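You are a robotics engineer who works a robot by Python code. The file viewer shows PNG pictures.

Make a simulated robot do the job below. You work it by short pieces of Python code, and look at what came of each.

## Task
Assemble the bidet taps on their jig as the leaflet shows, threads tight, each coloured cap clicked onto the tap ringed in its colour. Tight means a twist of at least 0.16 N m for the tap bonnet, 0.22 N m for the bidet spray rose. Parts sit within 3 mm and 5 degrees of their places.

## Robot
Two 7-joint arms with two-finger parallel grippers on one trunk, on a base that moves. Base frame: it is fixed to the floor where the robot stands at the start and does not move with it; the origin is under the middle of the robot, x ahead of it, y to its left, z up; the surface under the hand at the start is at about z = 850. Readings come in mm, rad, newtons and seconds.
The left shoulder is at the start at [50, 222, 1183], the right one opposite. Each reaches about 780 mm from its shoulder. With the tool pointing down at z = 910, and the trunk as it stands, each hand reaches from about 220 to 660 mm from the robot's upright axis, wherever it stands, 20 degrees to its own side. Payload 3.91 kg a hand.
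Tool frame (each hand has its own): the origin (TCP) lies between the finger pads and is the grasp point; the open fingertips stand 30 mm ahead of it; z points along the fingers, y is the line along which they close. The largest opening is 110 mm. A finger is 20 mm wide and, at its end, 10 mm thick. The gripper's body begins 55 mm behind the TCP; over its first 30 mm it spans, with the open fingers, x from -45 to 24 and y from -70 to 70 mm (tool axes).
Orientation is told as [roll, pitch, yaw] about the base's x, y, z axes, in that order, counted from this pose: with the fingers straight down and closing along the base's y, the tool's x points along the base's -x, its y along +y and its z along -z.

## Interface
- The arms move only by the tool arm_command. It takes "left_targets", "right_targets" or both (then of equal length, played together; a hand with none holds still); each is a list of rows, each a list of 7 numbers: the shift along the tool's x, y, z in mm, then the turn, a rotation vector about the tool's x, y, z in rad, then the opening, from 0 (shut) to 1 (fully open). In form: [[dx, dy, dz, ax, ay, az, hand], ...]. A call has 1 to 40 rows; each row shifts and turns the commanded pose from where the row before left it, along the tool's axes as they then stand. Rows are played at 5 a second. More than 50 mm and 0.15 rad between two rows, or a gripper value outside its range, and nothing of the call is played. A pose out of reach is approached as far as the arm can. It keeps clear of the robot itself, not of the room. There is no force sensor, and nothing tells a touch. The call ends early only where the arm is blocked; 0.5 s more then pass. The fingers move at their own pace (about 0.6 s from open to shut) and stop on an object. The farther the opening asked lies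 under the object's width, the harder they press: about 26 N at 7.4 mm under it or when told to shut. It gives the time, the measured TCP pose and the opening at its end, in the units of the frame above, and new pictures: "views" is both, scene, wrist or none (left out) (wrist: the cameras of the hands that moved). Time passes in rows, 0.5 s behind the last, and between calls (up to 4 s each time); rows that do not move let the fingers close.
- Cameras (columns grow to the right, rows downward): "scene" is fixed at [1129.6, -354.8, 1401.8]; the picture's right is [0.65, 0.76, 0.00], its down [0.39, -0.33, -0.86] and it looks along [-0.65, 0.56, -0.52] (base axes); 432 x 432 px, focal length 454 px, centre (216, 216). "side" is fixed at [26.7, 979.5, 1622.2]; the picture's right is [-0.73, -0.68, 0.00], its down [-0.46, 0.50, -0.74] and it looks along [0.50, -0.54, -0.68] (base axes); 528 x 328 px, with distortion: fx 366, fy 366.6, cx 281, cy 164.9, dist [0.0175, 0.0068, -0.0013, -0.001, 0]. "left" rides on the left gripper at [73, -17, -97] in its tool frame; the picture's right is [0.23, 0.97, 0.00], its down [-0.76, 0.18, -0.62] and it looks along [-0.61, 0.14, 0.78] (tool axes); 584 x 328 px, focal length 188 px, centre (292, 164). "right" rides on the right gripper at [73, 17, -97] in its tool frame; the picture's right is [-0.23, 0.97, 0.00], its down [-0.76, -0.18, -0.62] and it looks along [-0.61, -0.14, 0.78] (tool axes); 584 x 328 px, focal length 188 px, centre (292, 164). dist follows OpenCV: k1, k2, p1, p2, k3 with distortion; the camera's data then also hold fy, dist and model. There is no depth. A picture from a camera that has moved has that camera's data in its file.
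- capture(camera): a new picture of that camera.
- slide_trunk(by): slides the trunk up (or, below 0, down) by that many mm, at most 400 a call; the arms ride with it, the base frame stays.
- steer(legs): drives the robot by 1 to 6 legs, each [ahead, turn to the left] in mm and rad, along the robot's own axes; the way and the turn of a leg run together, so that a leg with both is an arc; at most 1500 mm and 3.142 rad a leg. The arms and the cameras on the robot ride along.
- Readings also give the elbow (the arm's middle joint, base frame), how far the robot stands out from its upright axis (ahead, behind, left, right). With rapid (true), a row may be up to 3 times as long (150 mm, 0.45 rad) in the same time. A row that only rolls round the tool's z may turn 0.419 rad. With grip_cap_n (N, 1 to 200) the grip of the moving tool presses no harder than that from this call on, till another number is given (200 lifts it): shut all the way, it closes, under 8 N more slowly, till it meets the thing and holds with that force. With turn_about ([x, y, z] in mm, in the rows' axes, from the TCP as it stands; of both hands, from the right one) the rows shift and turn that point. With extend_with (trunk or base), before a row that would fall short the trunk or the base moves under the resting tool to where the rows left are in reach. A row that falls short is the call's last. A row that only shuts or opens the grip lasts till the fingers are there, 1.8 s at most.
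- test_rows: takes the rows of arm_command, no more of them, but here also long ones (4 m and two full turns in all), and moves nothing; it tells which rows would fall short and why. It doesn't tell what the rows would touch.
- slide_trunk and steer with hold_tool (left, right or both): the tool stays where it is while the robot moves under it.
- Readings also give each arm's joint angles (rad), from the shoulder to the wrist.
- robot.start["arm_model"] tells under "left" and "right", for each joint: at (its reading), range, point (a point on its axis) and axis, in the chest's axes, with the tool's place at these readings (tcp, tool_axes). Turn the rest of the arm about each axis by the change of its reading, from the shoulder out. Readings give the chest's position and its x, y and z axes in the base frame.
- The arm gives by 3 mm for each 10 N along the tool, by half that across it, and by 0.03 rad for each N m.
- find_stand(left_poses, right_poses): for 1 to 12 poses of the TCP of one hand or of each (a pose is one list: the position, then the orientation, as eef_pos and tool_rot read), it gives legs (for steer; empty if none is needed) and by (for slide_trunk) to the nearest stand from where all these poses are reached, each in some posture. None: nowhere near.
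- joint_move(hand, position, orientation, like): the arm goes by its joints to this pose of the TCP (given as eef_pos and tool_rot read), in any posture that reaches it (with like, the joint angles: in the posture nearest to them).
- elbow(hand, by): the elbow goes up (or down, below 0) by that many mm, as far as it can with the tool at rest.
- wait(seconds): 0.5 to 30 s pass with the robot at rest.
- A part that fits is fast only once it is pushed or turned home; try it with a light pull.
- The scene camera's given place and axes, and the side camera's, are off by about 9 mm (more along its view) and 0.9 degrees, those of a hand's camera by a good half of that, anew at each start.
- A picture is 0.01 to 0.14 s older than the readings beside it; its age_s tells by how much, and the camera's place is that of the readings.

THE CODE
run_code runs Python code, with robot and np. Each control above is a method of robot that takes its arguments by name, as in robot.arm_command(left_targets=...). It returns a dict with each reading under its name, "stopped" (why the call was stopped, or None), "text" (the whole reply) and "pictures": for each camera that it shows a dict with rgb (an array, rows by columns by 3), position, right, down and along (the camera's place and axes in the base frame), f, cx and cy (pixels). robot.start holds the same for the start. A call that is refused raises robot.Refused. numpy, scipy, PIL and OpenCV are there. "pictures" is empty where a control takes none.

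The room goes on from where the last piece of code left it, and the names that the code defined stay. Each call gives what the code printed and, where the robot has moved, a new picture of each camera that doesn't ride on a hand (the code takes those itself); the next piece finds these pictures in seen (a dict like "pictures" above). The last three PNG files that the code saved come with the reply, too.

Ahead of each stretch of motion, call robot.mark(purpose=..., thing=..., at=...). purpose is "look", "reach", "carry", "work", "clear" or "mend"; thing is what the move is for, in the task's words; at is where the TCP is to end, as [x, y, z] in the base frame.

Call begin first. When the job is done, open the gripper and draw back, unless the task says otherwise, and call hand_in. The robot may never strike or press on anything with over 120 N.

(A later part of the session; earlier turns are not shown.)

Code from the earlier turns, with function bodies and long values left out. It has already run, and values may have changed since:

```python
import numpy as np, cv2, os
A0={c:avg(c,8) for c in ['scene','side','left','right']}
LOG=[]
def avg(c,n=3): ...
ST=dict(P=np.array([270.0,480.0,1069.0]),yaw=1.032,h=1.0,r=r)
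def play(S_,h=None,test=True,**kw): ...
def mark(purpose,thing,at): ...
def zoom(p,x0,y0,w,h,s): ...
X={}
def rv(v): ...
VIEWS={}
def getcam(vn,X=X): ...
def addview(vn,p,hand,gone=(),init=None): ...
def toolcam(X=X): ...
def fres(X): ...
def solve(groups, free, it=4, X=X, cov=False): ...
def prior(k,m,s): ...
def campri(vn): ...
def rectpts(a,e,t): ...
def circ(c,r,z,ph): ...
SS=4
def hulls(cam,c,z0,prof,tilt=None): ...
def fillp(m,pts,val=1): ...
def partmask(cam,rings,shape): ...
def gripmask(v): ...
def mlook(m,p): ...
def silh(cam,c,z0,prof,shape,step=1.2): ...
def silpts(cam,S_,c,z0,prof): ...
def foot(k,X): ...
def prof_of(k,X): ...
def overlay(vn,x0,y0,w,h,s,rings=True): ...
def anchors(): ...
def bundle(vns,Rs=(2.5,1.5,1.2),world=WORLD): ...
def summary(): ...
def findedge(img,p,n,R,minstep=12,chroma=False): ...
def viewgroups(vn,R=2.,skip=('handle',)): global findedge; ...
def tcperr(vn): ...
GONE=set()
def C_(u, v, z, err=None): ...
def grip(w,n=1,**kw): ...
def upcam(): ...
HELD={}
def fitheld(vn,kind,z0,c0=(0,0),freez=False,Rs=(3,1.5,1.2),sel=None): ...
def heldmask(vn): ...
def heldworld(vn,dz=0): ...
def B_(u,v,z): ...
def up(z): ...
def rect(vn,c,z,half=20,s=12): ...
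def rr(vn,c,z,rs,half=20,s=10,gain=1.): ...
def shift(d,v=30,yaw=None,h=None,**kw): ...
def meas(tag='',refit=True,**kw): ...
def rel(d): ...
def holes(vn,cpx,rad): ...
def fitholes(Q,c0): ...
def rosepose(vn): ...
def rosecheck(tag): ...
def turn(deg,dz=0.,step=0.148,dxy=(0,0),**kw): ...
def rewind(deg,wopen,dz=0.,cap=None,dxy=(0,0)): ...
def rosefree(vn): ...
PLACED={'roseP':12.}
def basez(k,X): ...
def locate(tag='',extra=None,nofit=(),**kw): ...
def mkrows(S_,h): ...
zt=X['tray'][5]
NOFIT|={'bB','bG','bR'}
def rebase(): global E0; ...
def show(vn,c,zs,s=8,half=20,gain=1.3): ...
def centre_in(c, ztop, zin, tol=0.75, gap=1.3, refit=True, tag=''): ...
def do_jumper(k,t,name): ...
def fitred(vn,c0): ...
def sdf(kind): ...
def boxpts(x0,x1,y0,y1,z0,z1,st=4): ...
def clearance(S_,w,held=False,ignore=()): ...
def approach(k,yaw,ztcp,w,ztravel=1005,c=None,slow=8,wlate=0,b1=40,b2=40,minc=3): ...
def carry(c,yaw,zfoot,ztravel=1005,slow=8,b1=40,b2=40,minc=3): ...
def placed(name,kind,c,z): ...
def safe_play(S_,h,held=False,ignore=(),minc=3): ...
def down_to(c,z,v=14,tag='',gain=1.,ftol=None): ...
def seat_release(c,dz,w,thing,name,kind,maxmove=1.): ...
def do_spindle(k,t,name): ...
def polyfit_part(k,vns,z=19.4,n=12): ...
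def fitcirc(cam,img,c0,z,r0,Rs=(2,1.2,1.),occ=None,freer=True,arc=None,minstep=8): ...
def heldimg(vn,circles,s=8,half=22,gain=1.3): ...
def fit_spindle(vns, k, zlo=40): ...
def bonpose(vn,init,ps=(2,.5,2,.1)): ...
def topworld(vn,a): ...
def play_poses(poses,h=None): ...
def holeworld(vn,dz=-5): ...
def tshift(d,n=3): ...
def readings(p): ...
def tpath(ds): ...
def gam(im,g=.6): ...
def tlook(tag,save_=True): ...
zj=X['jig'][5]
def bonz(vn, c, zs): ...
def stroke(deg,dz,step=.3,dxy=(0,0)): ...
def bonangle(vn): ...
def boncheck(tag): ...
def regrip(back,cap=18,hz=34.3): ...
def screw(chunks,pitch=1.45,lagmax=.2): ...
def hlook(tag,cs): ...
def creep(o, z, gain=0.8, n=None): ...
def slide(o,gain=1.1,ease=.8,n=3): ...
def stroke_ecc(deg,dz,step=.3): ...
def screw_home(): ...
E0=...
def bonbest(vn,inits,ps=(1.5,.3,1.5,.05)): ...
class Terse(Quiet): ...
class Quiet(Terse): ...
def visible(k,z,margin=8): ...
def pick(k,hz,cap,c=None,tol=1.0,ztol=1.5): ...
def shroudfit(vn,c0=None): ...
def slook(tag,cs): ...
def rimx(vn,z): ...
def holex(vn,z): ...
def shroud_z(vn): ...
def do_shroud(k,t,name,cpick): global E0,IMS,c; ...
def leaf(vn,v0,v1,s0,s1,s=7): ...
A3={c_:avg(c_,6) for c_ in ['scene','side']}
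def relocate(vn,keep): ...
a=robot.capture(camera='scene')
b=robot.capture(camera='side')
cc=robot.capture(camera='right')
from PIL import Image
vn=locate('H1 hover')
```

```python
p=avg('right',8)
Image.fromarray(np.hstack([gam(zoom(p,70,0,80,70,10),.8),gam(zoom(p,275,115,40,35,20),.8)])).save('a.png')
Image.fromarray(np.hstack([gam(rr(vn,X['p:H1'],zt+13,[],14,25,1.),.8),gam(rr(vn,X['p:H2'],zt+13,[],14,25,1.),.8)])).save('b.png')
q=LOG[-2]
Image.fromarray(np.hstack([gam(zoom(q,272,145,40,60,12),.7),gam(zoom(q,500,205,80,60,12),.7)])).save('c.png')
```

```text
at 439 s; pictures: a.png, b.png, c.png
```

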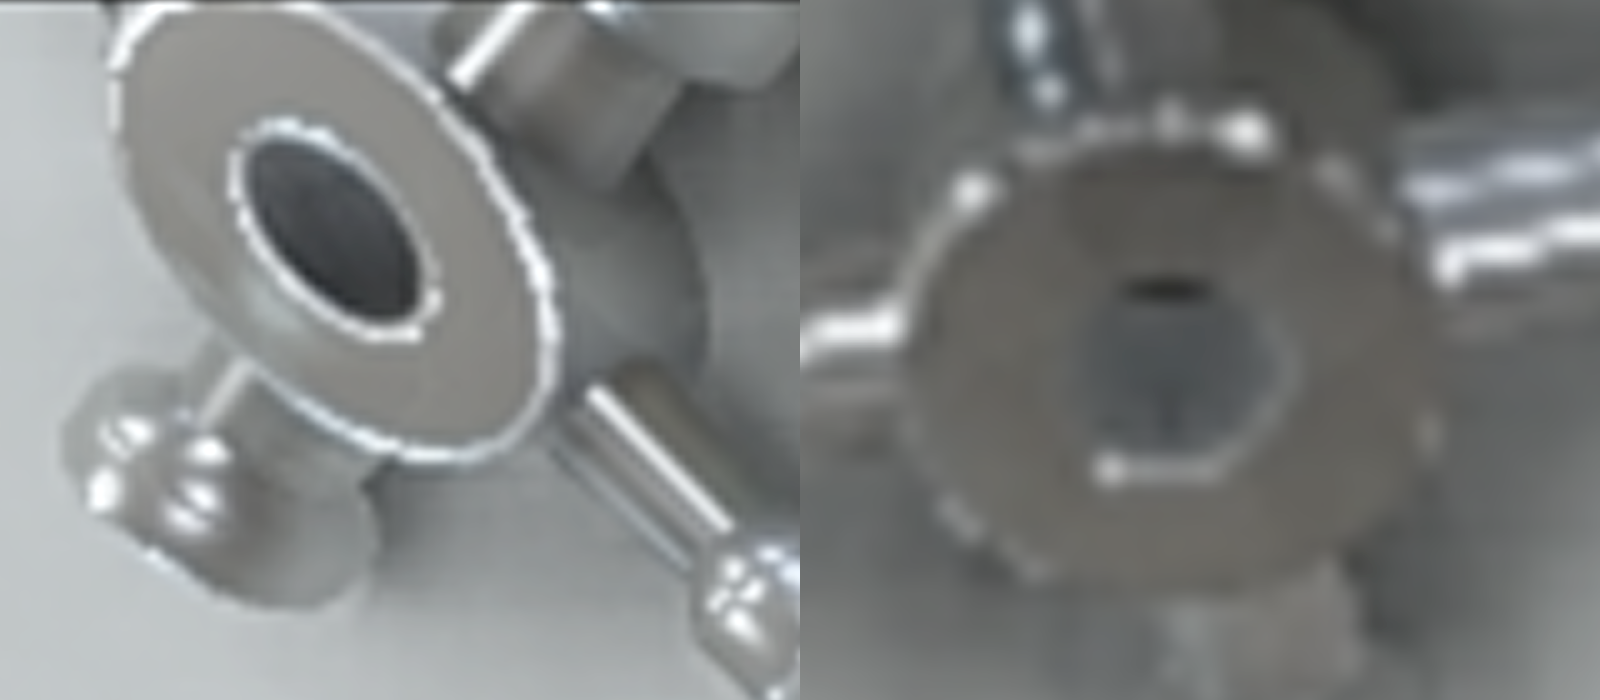

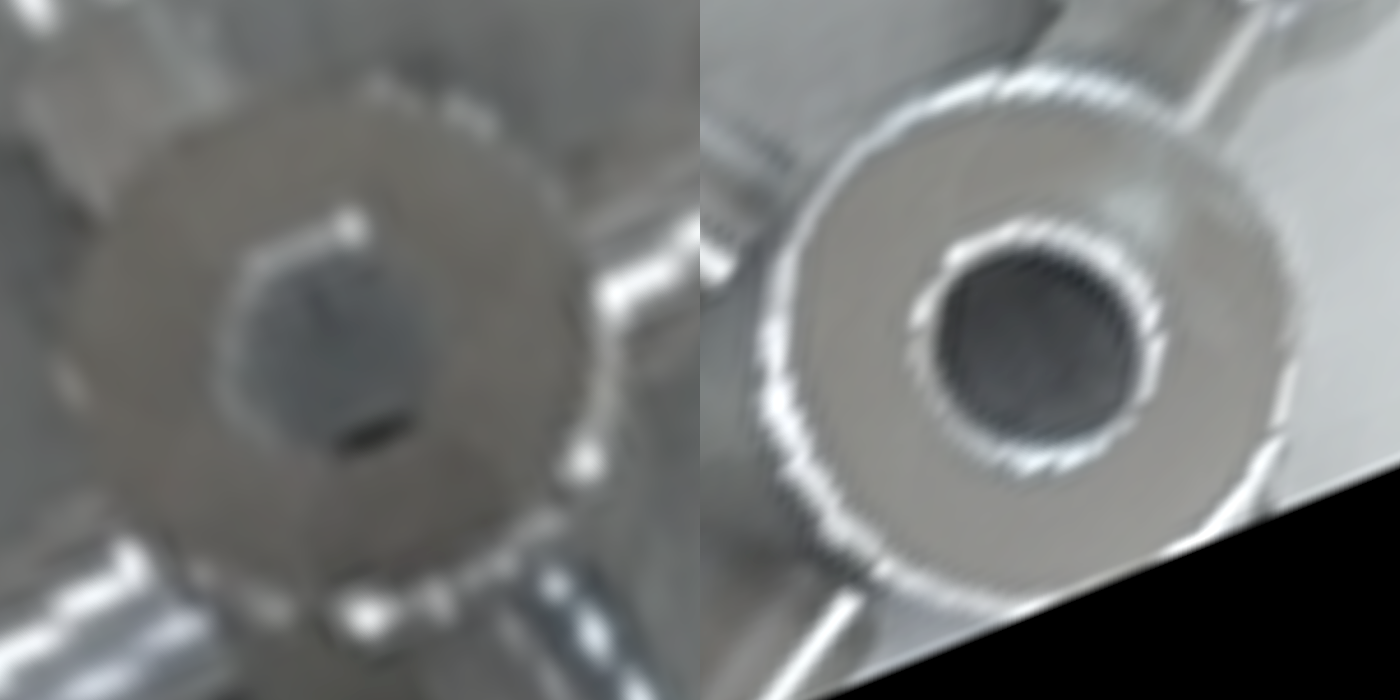

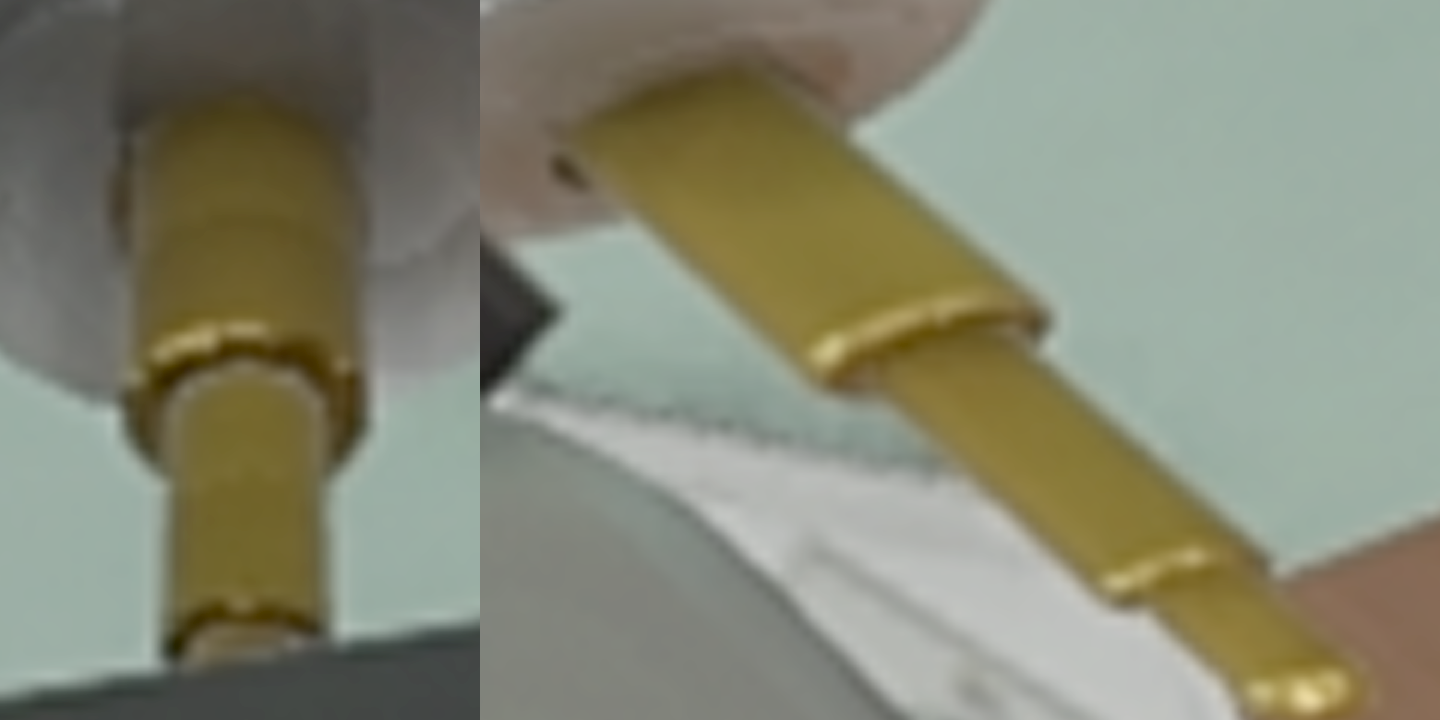

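```python
HS=np.array([10.8,13.,6.5,3.9,19.5,21.5,26.3,28.5,6.5,4.2])  # hub r,h, axis z, arm r, knob stations, knob r, end r
PHh=np.linspace(0,2*np.pi,32,endpoint=False)
def hparts(sh):
    R,H,az,ar,k0,k1,k2,k3,kr,er=sh
    ring=lambda r,z:np.c_[r*np.cos(PHh),r*np.sin(PHh),np.full(32,z)]
    parts=[np.vstack([ring(R,0),ring(R,H)])]
    for a in np.arange(4)*np.pi/2:
        e=np.array([np.cos(a),np.sin(a),0]);f=np.array([-e[1],e[0],0])
        rg=lambda s,r:e*s+np.array([0,0,az])+r*(np.cos(PHh)[:,None]*f+np.sin(PHh)[:,None]*np.array([0,0,1.]))
        parts+=[np.vstack([rg(8,ar),rg(k0+.5,ar)]),np.vstack([rg(k0,er),rg(k1,kr),rg(k2,kr),rg(k3,er)])]
    return parts
def hxf(P,po):  # po: x,y,zfoot,angle,pitch about the y axis
    return (P-[0,0,6.5])@(rv(np.array([0,po[4],0]))@rv(np.array([0,0,po[3]]))).T+[0,0,6.5]+po[:3]
def hsil(cam,po,sh,step=1.):
    parts=hparts(sh);m=np.zeros((328*SS,584*SS),np.uint8);out=[];off=0
    for P in parts:
        q=cam.proj(hxf(P,po));hi=cv2.convexHull(q.astype(np.float32),returnPoints=False)[:,0];fillp(m,q[hi]);cen=q.mean(0);acc=0
        for a,b in zip(hi,np.roll(hi,-1)):
            d=q[b]-q[a];L=np.linalg.norm(d)
            if L<1e-6: continue
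            n=np.array([d[1],-d[0]])/L
            if n@(q[a]-cen)<0:n=-n
            while acc<L: out.append((off+a,off+b,acc/L,*(q[a]+d*acc/L),*n));acc+=step
            acc-=L
        off+=len(P)
    S_=np.array(out);p=S_[:,3:5];n=S_[:,5:7]
    return S_[(mlook(m,p+n*.6)==0)&(mlook(m,p+n*1.8)==0)],m
def hpts(cam,S_,po,sh):
    q=cam.proj(hxf(np.vstack(hparts(sh)),po));t=S_[:,2:3]
    return q[S_[:,0].astype(int)]*(1-t)+q[S_[:,1].astype(int)]*t
def hdraw(p,cam,po,sh,s=10,pad=6,g=.8):
    S_,m=hsil(cam,po,sh,1.3);q=S_[:,3:5];x0,y0=np.floor(q.min(0)-pad).astype(int);w,h=np.ceil(q.max(0)+pad).astype(int)-[x0,y0]
    im=gam(zoom(p,x0,y0,w,h,s),g).copy()
    ph=np.linspace(0,2*np.pi,28,endpoint=False)
    tops=[cam.proj(hxf(np.c_[r*np.cos(ph),r*np.sin(ph),np.full(28,sh[1])],po)) for r in(4.5,10.5)]
    for pts,col in[(q,(255,0,0)),(np.vstack(tops),(0,255,255))]:
        for a in pts: cv2.circle(im,(int(round((a[0]-x0)*s-.5)),int(round((a[1]-y0)*s-.5))),1,col,-1)
    return im
def side_by(ims):
    H=max(i.shape[0] for i in ims);return np.hstack([np.pad(i,((0,H-i.shape[0]),(0,4),(0,0))) for i in ims])
cam=getcam(vn)
po1=np.r_[X['p:H1']+[0,.7],zt,np.radians(35.5),0];po2=np.r_[X['p:H2']+[0,.5],zt,np.radians(55),0];po3=np.r_[X['p:H3'],zt,np.radians(45),0]
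Image.fromarray(side_by([hdraw(p,cam,po1,HS,9),hdraw(p,cam,po2,HS,6)])).save('a.png')
Image.fromarray(hdraw(p,cam,po3,HS,12)).save('b.png')
```

```text
at 439 s; pictures: a.png, b.png
```

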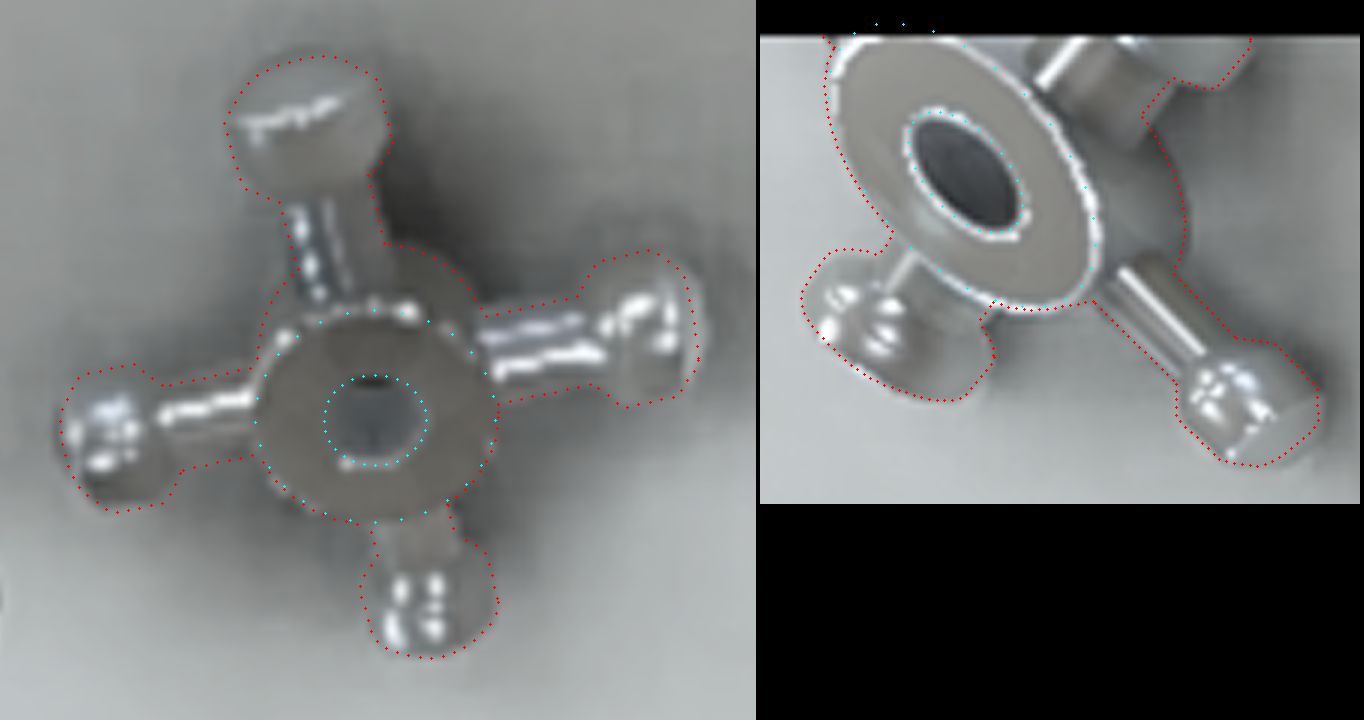

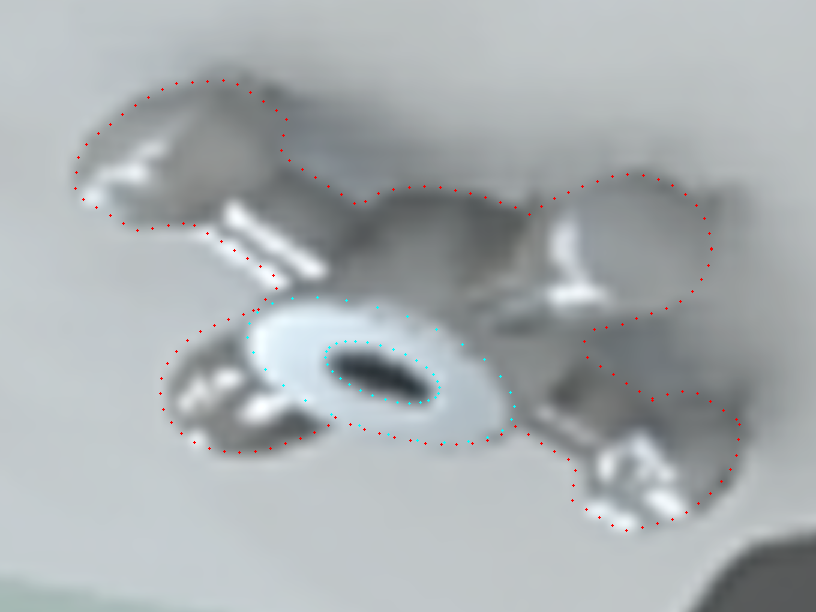

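```python
def hfit(items,sh,freesh=False,Rs=(1.5,1.2,1.),sig=(3,3,.01,.2,.001),minstep=6):
    # items: (cam,img,occ,key), poses in Y_
    Y_={k:np.array(v,float) for k,v in items[1].items()};Y_['sh']=np.array(sh,float);P0={k:v.copy() for k,v in Y_.items()}
    for R in Rs:
        G=[];info=[]
        for cam,img,occ,k in items[0]:
            S_,m=hsil(cam,Y_[k],Y_['sh']);p=S_[:,3:5];n=S_[:,5:7]
            ok=(p[:,1]>3)&(p[:,0]>3)&(p[:,0]<581)
            if occ is not None: ok&=(mlook(occ,p)==0)&(mlook(occ,p+n)==0)
            S_,p,n=S_[ok],p[ok],n[ok];d,ok=findedge(img,p,n,R,minstep);S_=S_[ok];e=(p+n*d[:,None])[ok];n=n[ok]
            f=lambda Y_,cam=cam,S_=S_,e=e,n=n,k=k:((hpts(cam,S_,Y_[k],Y_['sh'])-e)*n).sum(1)/.3
            G.append(([k,'sh'],f,1.2,.3));info.append((k,f))
        G+=[prior(k,P0[k],sig) for k in items[1]]+[prior('sh',P0['sh'],[.6]*10)]
        s=solve(G,list(items[1])+(['sh'] if freesh else []),3,X=Y_,cov=True)
    for k,f in info: r_=f(Y_);print(k,Y_[k][:3],'ang',np.round(np.degrees(Y_[k][3:]),2),'sd',s[k][:3],np.round(np.degrees(s[k][3:]),2),'n',len(r_),'res',round(np.median(np.abs(r_))*.3,2))
    return Y_
img=p['rgbf']
Y_=hfit(([(cam,img,None,k) for k in('a','b','c')],dict(a=po1,b=po2,c=po3)),HS,True)
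print(Y_['sh']);HS=Y_['sh'].copy()
Image.fromarray(side_by([hdraw(p,cam,Y_['a'],HS,9),hdraw(p,cam,Y_['b'],HS,6)])).save('a.png')
print(X['c:'+vn][:3],np.degrees(X['c:'+vn][3:]))
```

```text
a [608.86 -79.47 857.79] ang [35.32  0.  ] sd [0.09 0.06 0.01] [0.15 0.06] n 224 res 0.27
b [ 584.39 -203.78  857.79] ang [54.53  0.  ] sd [0.05 0.1  0.01] [0.1  0.06] n 250 res 0.16
c [ 771.49 -229.45  857.79] ang [46.16 -0.  ] sd [0.27 0.16 0.01] [0.25 0.06] n 180 res 0.24
[10.98 12.94  6.52  4.11 19.08 22.07 26.83 28.86  6.46  4.08]
[608.93 -80.64 904.01] [-0.09  0.24 -0.13]
at 439 s; pictures: a.png
```

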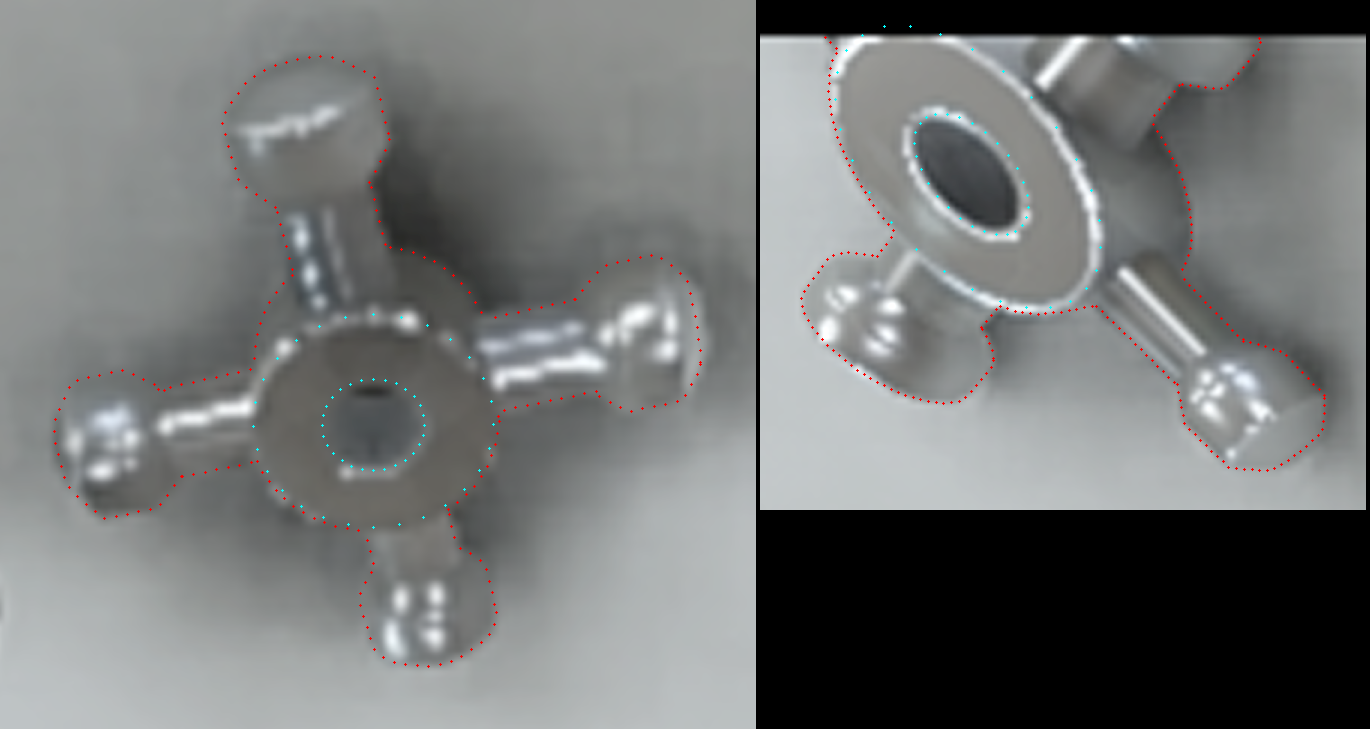

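```python
X['p:H1']=np.array([609.1,-79.3]);X['p:H2']=np.array([584.4,-203.9]);X['p:H3']=np.array([771.5,-229.5])
vn=pick('H1',1.3,26)
def hheld(vn,z,c0=(0,0),sig=(3,1,.01,.05,.1),show=True):
    v=VIEWS[vn];Y_=hfit(([(upcam(),v['img'],gripmask(v),'h')],dict(h=np.r_[c0,z,0,0])),HS,Rs=(2,1.5,1.2),sig=sig)
    return Y_['h']
po=hheld(vn,HELD['z'])
print(HELD)
Image.fromarray(hdraw(LOG[-1],upcam(),po,HS,10,12)).save('a.png')
```

```text
OFF [-0.17 -1.34 14.92]
t 439.6 cmd [609.29 -79.06 888.87] 35.5 err(uvz) [-1.26 -0.94 -0.17] rot [ 0.01  0.29 -0.12] w 71.8 q [1.164, 1.874, -1.653, 1.953, 1.506, -1.093, 0.232] chest z 1186.9 
r213 H1 down tcp [608.78 -79.55 888.64] err [-0.51 -0.49 -0.23] tilt [-0.09  0.18 -0.14] vs read [ 0.91 -0.44  0.02] sd [0.07 0.15 0.13] res 0.08 ['cB', 'tray0', 'tray1', 'tray3', 'jig1', 'ringB']
OFF [-0.32 -0.25 -0.45]
t 440.8 cmd [609.29 -79.06 888.87] 35.5 err(uvz) [-1.63 -0.43  0.03] rot [ 0.01  0.29 -0.12] w 58.2 q [1.162, 1.876, -1.651, 1.955, 1.508, -1.093, 0.234] chest z 1186.9 
r214 H1 gripped tcp [608.44 -79.19 888.7 ] err [-0.85 -0.13 -0.17] tilt [-0.03  0.17 -0.14] vs read [ 0.99 -0.38 -0.21] sd [0.07 0.13 0.12] res 0.09 ['cB', 'tray0', 'tray1', 'tray3', 'jig1', 'ringB']
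h [  0.03   0.01 -30.91] ang [ 0.   -0.84] sd [0.05 0.05 0.01] [0.13 0.4 ] n 227 res 0.2
{'kind': 'handle', 'c': array([0., 0.]), 'z': np.float64(-30.910409653455417)}
at 441 s; pictures: scene, side, a.png
```

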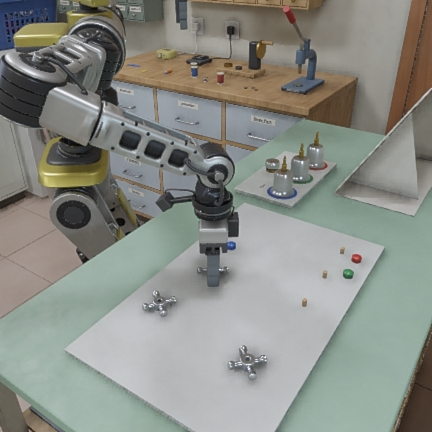

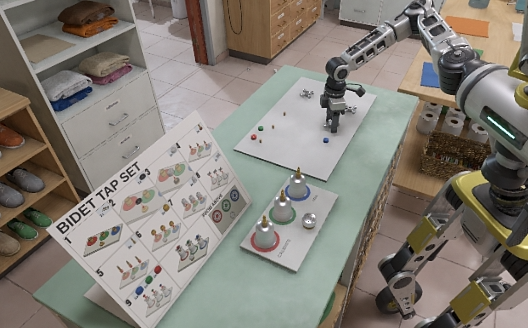

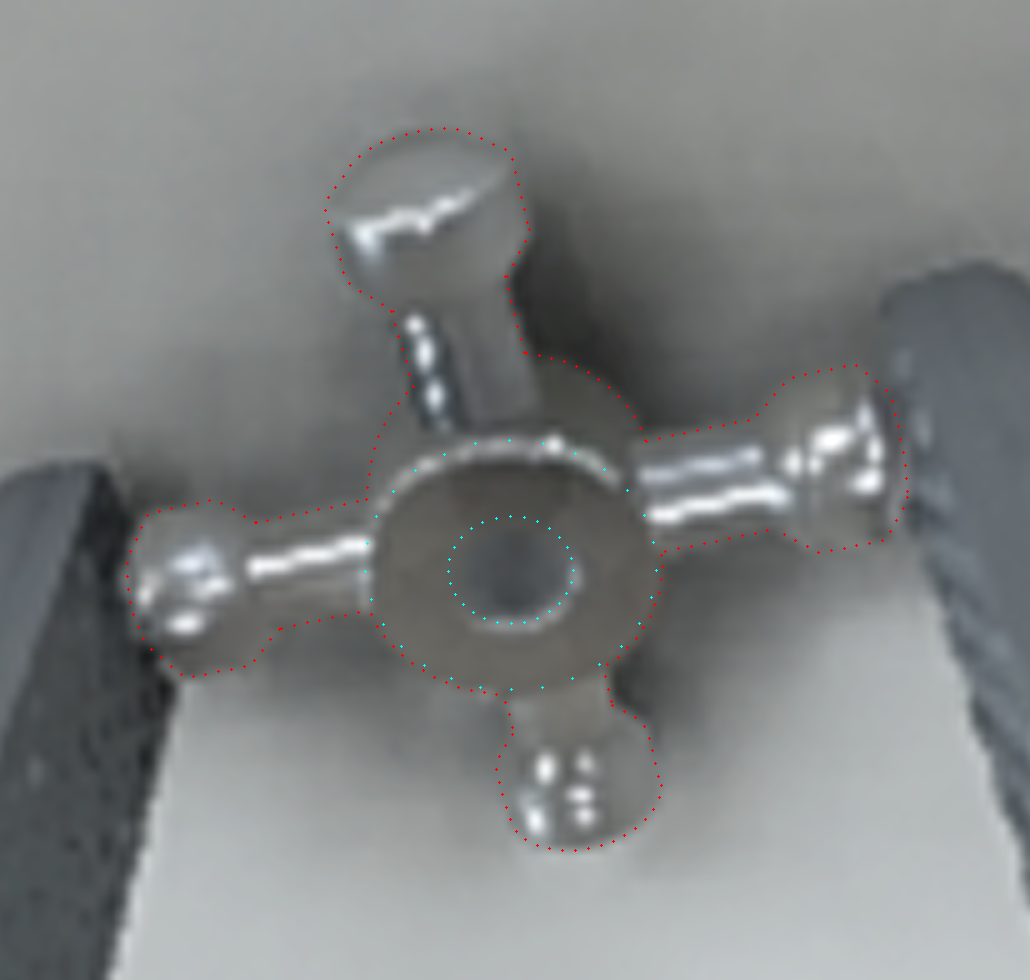

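```python
HELD['c']=np.array([0.15,0.])
for k in['SR','SG','SB']:
    print(k,X['p:'+k],X['p:b'+k[1]],[a for a in visible(k,zj+85,5) if int(a[0][1:])>180])
print([(k,VIEWS[k].get('tag')) for k in VIEWS if k[0]=='r' and k[1:].isdigit() and int(k[1:])>180])
```

```text
SR [576.66 458.35] [576.56 458.3 ] [('r187', 102, [0.99, 0.31]), ('r209', 232, [0.99, 2.99]), ('r210', 232, [1.05, 3.16]), ('r211', 232, [1.08, 3.24]), ('r208', 237, [0.87, 2.61]), ('r205', 240, [0.73, 2.2]), ('r207', 240, [0.79, 2.32]), ('r206', 242, [0.74, 2.19]), ('r204', 244, [0.68, 2.04]), ('r203', 249, [0.59, 1.8])]
SG [576.3  363.42] [576.27 363.36] [('r189', 120, [1.04, -1.12]), ('r188', 121, [1.02, -1.09]), ('r187', 123, [0.98, -1.03]), ('r186', 130, [0.85, -0.91]), ('r185', 136, [0.76, -0.83]), ('r184', 141, [0.7, -0.72]), ('r183', 153, [0.59, -0.63])]
SB [576.03 268.53] [576.   268.47] [('r199', 122, [1.05, -1.08]), ('r200', 122, [1.06, -1.1]), ('r198', 123, [0.99, -1.02]), ('r197', 130, [0.87, -0.89]), ('r196', 137, [0.79, -0.81]), ('r194', 140, [0.72, -0.76]), ('r195', 140, [0.73, -0.75]), ('r193', 146, [0.66, -0.68]), ('r192', 152, [0.62, -0.63])]
[('r181', None), ('r182', None), ('r183', None), ('r184', None), ('r185', None), ('r186', None), ('r187', None), ('r188', None), ('r189', None), ('r190', None), ('r191', None), ('r192', None), ('r193', None), ('r194', None), ('r195', None), ('r196', None), ('r197', None), ('r198', None), ('r199', None), ('r200', None), ('r201', None), ('r202', None), ('r203', None), ('r204', None), ('r205', None), ('r206', None), ('r207', None), ('r208', None), ('r209', None), ('r210', None), ('r211', None), ('r212', None), ('r213', None), ('r214', None)]
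at 441 s; pictures: none, as the robot has not moved
```

```python
c=X['p:SR'].copy();IMS=[]
mark('carry','cross handle',B_(*c,zj+74+31))
carry(c,-.1,zj+95.4+9,ztravel=1022,b1=60,b2=16)
def hmask(vn):
    S_,m=hsil(upcam(),np.r_[HELD['c'],HELD['z'],0,0],HS,5);return cv2.dilate(m,np.ones((15,15),np.uint8))
def klook(tag,cs,fit=True):
    vn=locate(tag,extra=hmask)
    po=hheld(vn,HELD['z'],HELD['c'],sig=(1,.5,.01,.05,.1)) if fit else np.r_[HELD['c'],HELD['z'],0,0]
    o=heldworld(vn)-np.r_[cs,zj];print('OFF',o)
    IMS.append(gam(zoom(LOG[-1],262,100,62,70,7),.75));Image.fromarray(np.hstack(IMS[-4:])).save('a.png')
    Image.fromarray(hdraw(LOG[-1],upcam(),np.r_[HELD['c'],HELD['z'],0,0],HS,9,22)).save('b.png')
    return o
o=klook('H1 over red',c)
Image.fromarray(gam(zoom(LOG[-1],0,0,584,328,2),.8)).save('c.png')
```

```text
clear {}
t 445.4 cmd [576.51 458.35 999.16] -0.1 err(uvz) [-1.55 -0.13 -0.66] rot [ 0.1  -0.15  0.36] w 58.2 q [1.461, 0.173, -1.295, 0.848, 1.314, -1.688, 1.405] chest z 1187.4 
r215 H1 over red tcp [575.9  457.34 999.45] err [-0.61 -1.01  0.29] tilt [ 0.  -0.2  0.3] vs read [0.26 0.18 0.32] sd [0.14 0.08 0.16] res 0.13 ['cB', 'tray1', 'tray2', 'jig0', 'jig1', 'jig2', 'jig3', 'ringB', 'ringG', 'ringR']
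h [  0.12  -0.01 -30.91] ang [-0.3  -1.35] sd [0.05 0.05 0.01] [0.13 0.47] n 243 res 0.27
OFF [ -0.5   -1.01 104.69]
at 445 s; pictures: scene, side, a.png, b.png, c.png
```

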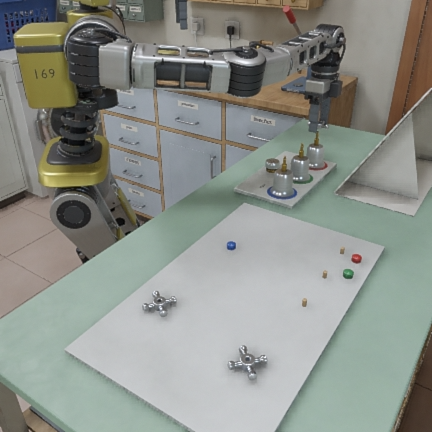

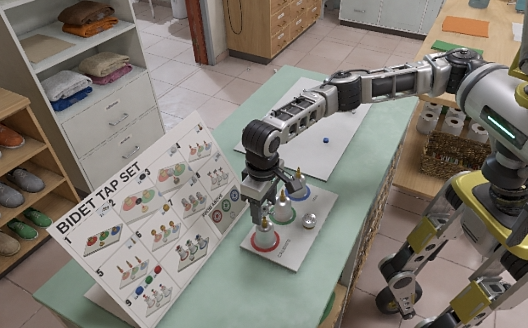

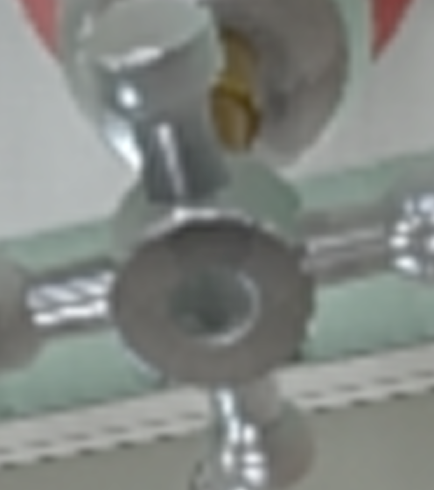

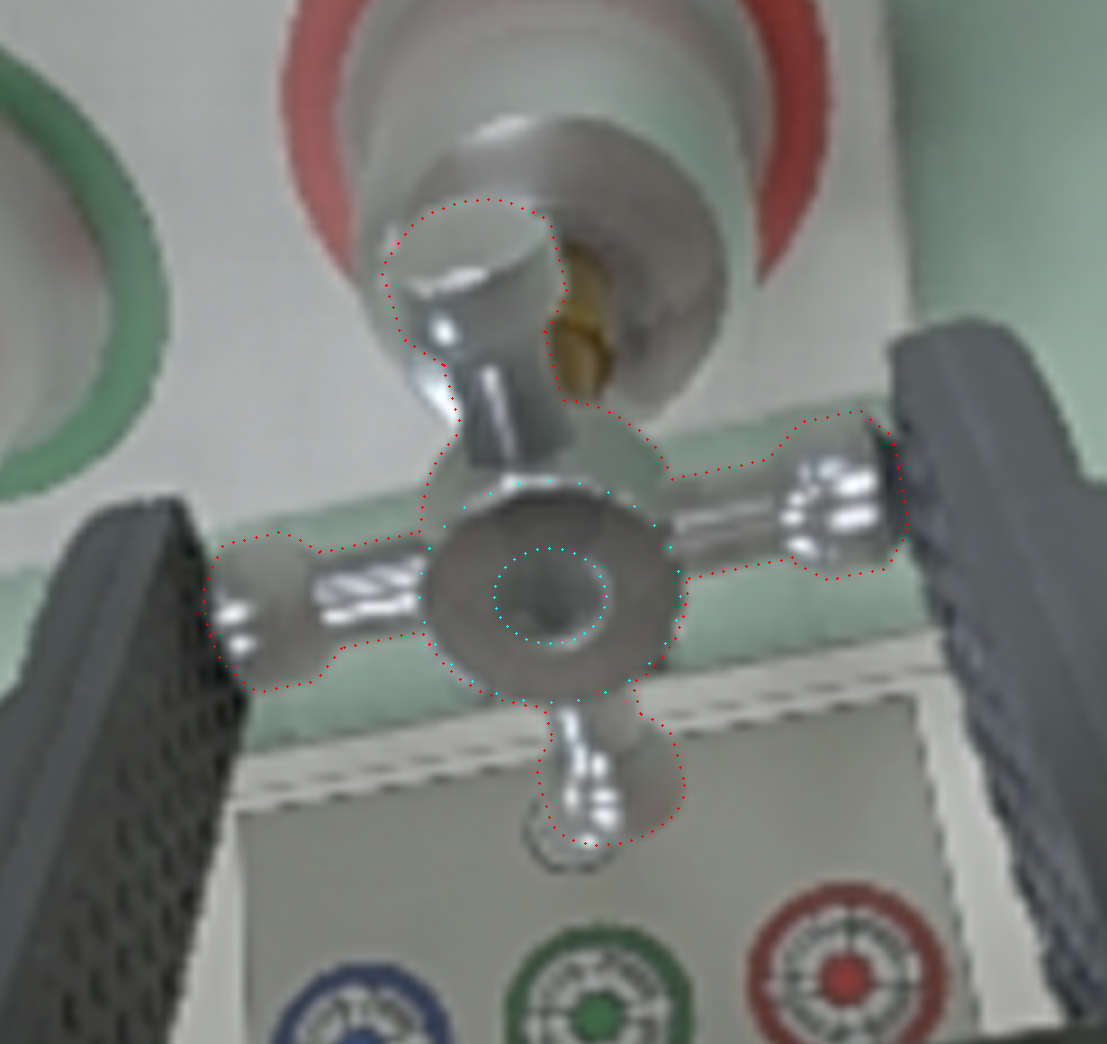

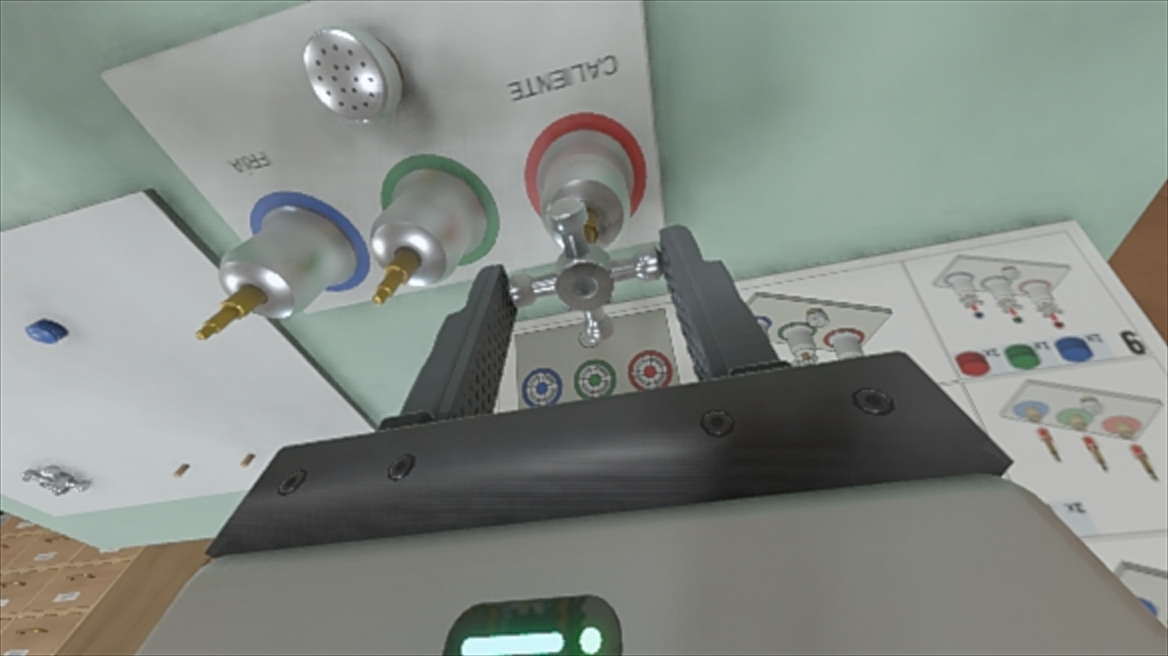

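```python
p=avg('right',8)
Image.fromarray(gam(zoom(p,250,165,95,45,15),.8)).save('a.png')
Image.fromarray(gam(zoom(p,370,115,214,100,7),.8)).save('b.png')
for k in['SG','SB']: fit_spindle(['r215'],k,zlo=60)
```

```text
SG foot [0.05 0.26] lean deg [-0.04 -0.4 ] at shank top [ 0.01 -0.17] views 1
SB foot [-0.13 -0.02] lean deg [ 0.09 -0.22] at shank top [-0.04 -0.25] views 1
at 445 s; pictures: a.png, b.png
```

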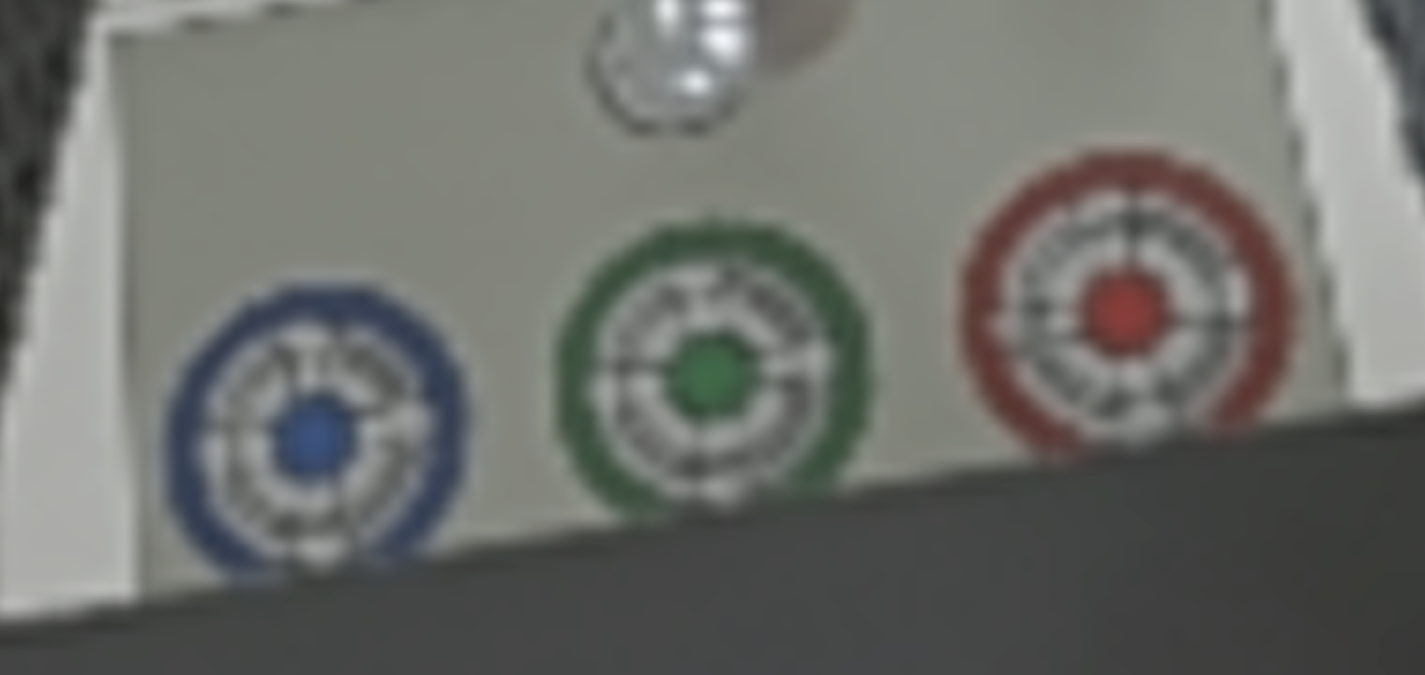

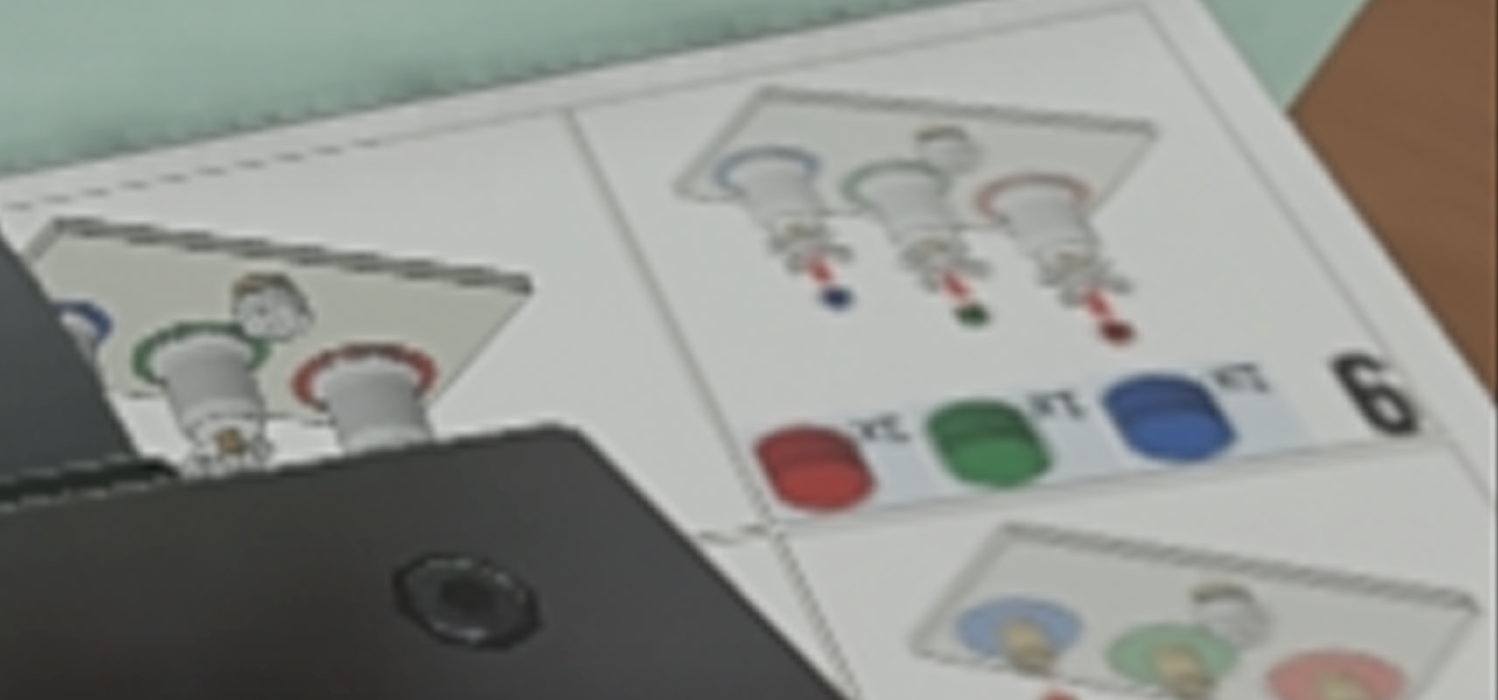

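```python
creep(o,90.6,.75)
o=klook('H1 on tip',c)
```

```text
t 447.0 cmd [576.89 459.1  985.07] -0.1 err(uvz) [-1.23 -0.25 -1.37] rot [-0.01 -0.18  0.3 ] w 58.2 q [1.436, 0.164, -1.3, 0.827, 1.3, -1.662, 1.395] chest z 1187.4 
r216 H1 on tip tcp [577.13 458.77 984.37] err [ 0.24 -0.33 -0.7 ] tilt [-0.06 -0.13  0.23] vs read [0.44 0.14 0.49] sd [0.12 0.07 0.16] res 0.13 ['cB', 'tray1', 'tray2', 'jig0', 'jig1', 'jig2', 'jig3', 'ringB', 'ringG', 'ringR']
h [  0.06   0.02 -30.91] ang [-0.08 -0.67] sd [0.05 0.05 0.01] [0.12 0.45] n 240 res 0.16
OFF [ 0.68  0.39 89.61]
at 447 s; pictures: scene, side, a.png, b.png
```

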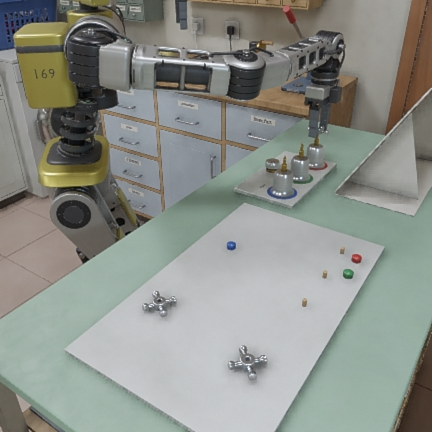

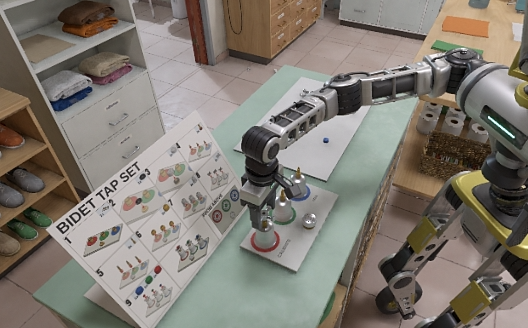

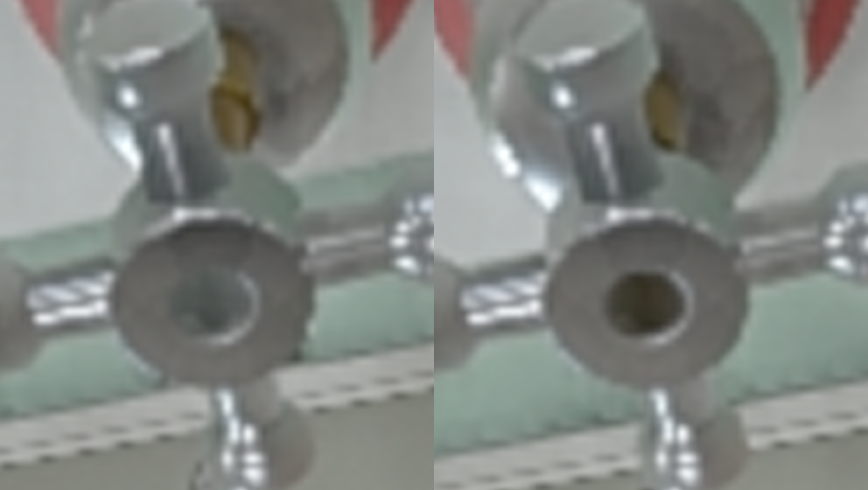

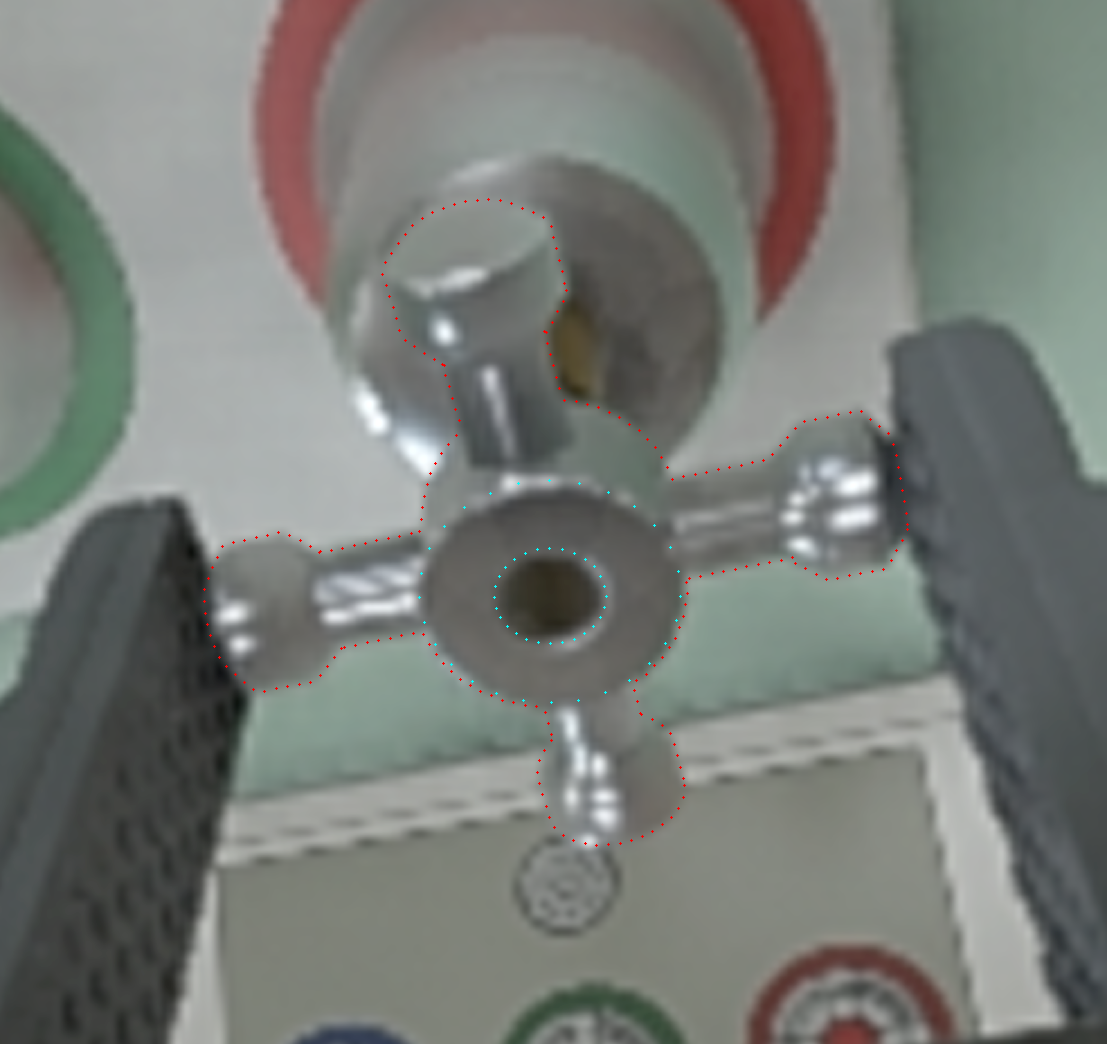

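```python
def creep2(o,z,gain=1.,nl=2,n=3,z1=.3):
    d=np.array([-o[0]*gain,-o[1]*gain,z-o[2]])
    play([np.r_[rel([d[0]*(i+1)/nl,d[1]*(i+1)/nl,-z1*(i+1)/nl]),ST['yaw']] for i in range(nl)]+[np.r_[rel([d[0],d[1],-z1+(d[2]+z1)*(i+1)/n]),ST['yaw']] for i in range(n)])
creep2(o,85.3,1.)
o=klook('H1 on step',c)
```

```text
t 448.2 cmd [576.2  458.71 980.76] -0.1 err(uvz) [-1.57 -0.2   0.94] rot [ 0.1  -0.15  0.3 ] w 58.2 q [1.431, 0.166, -1.3, 0.836, 1.299, -1.658, 1.398] chest z 1187.4 
r217 H1 on step tcp [576.01 458.39 981.66] err [-0.2  -0.32  0.91] tilt [-0.01 -0.16  0.29] vs read [ 0.66 -0.16 -0.29] sd [0.12 0.07 0.15] res 0.13 ['cB', 'tray1', 'tray2', 'jig1', 'jig2', 'jig3', 'ringB', 'ringG', 'ringR']
h [  0.08  -0.01 -30.91] ang [-0.04 -0.77] sd [0.05 0.05 0.01] [0.12 0.46] n 251 res 0.2
OFF [-0.42  0.04 86.9 ]
at 448 s; pictures: scene, side, a.png, b.png
```

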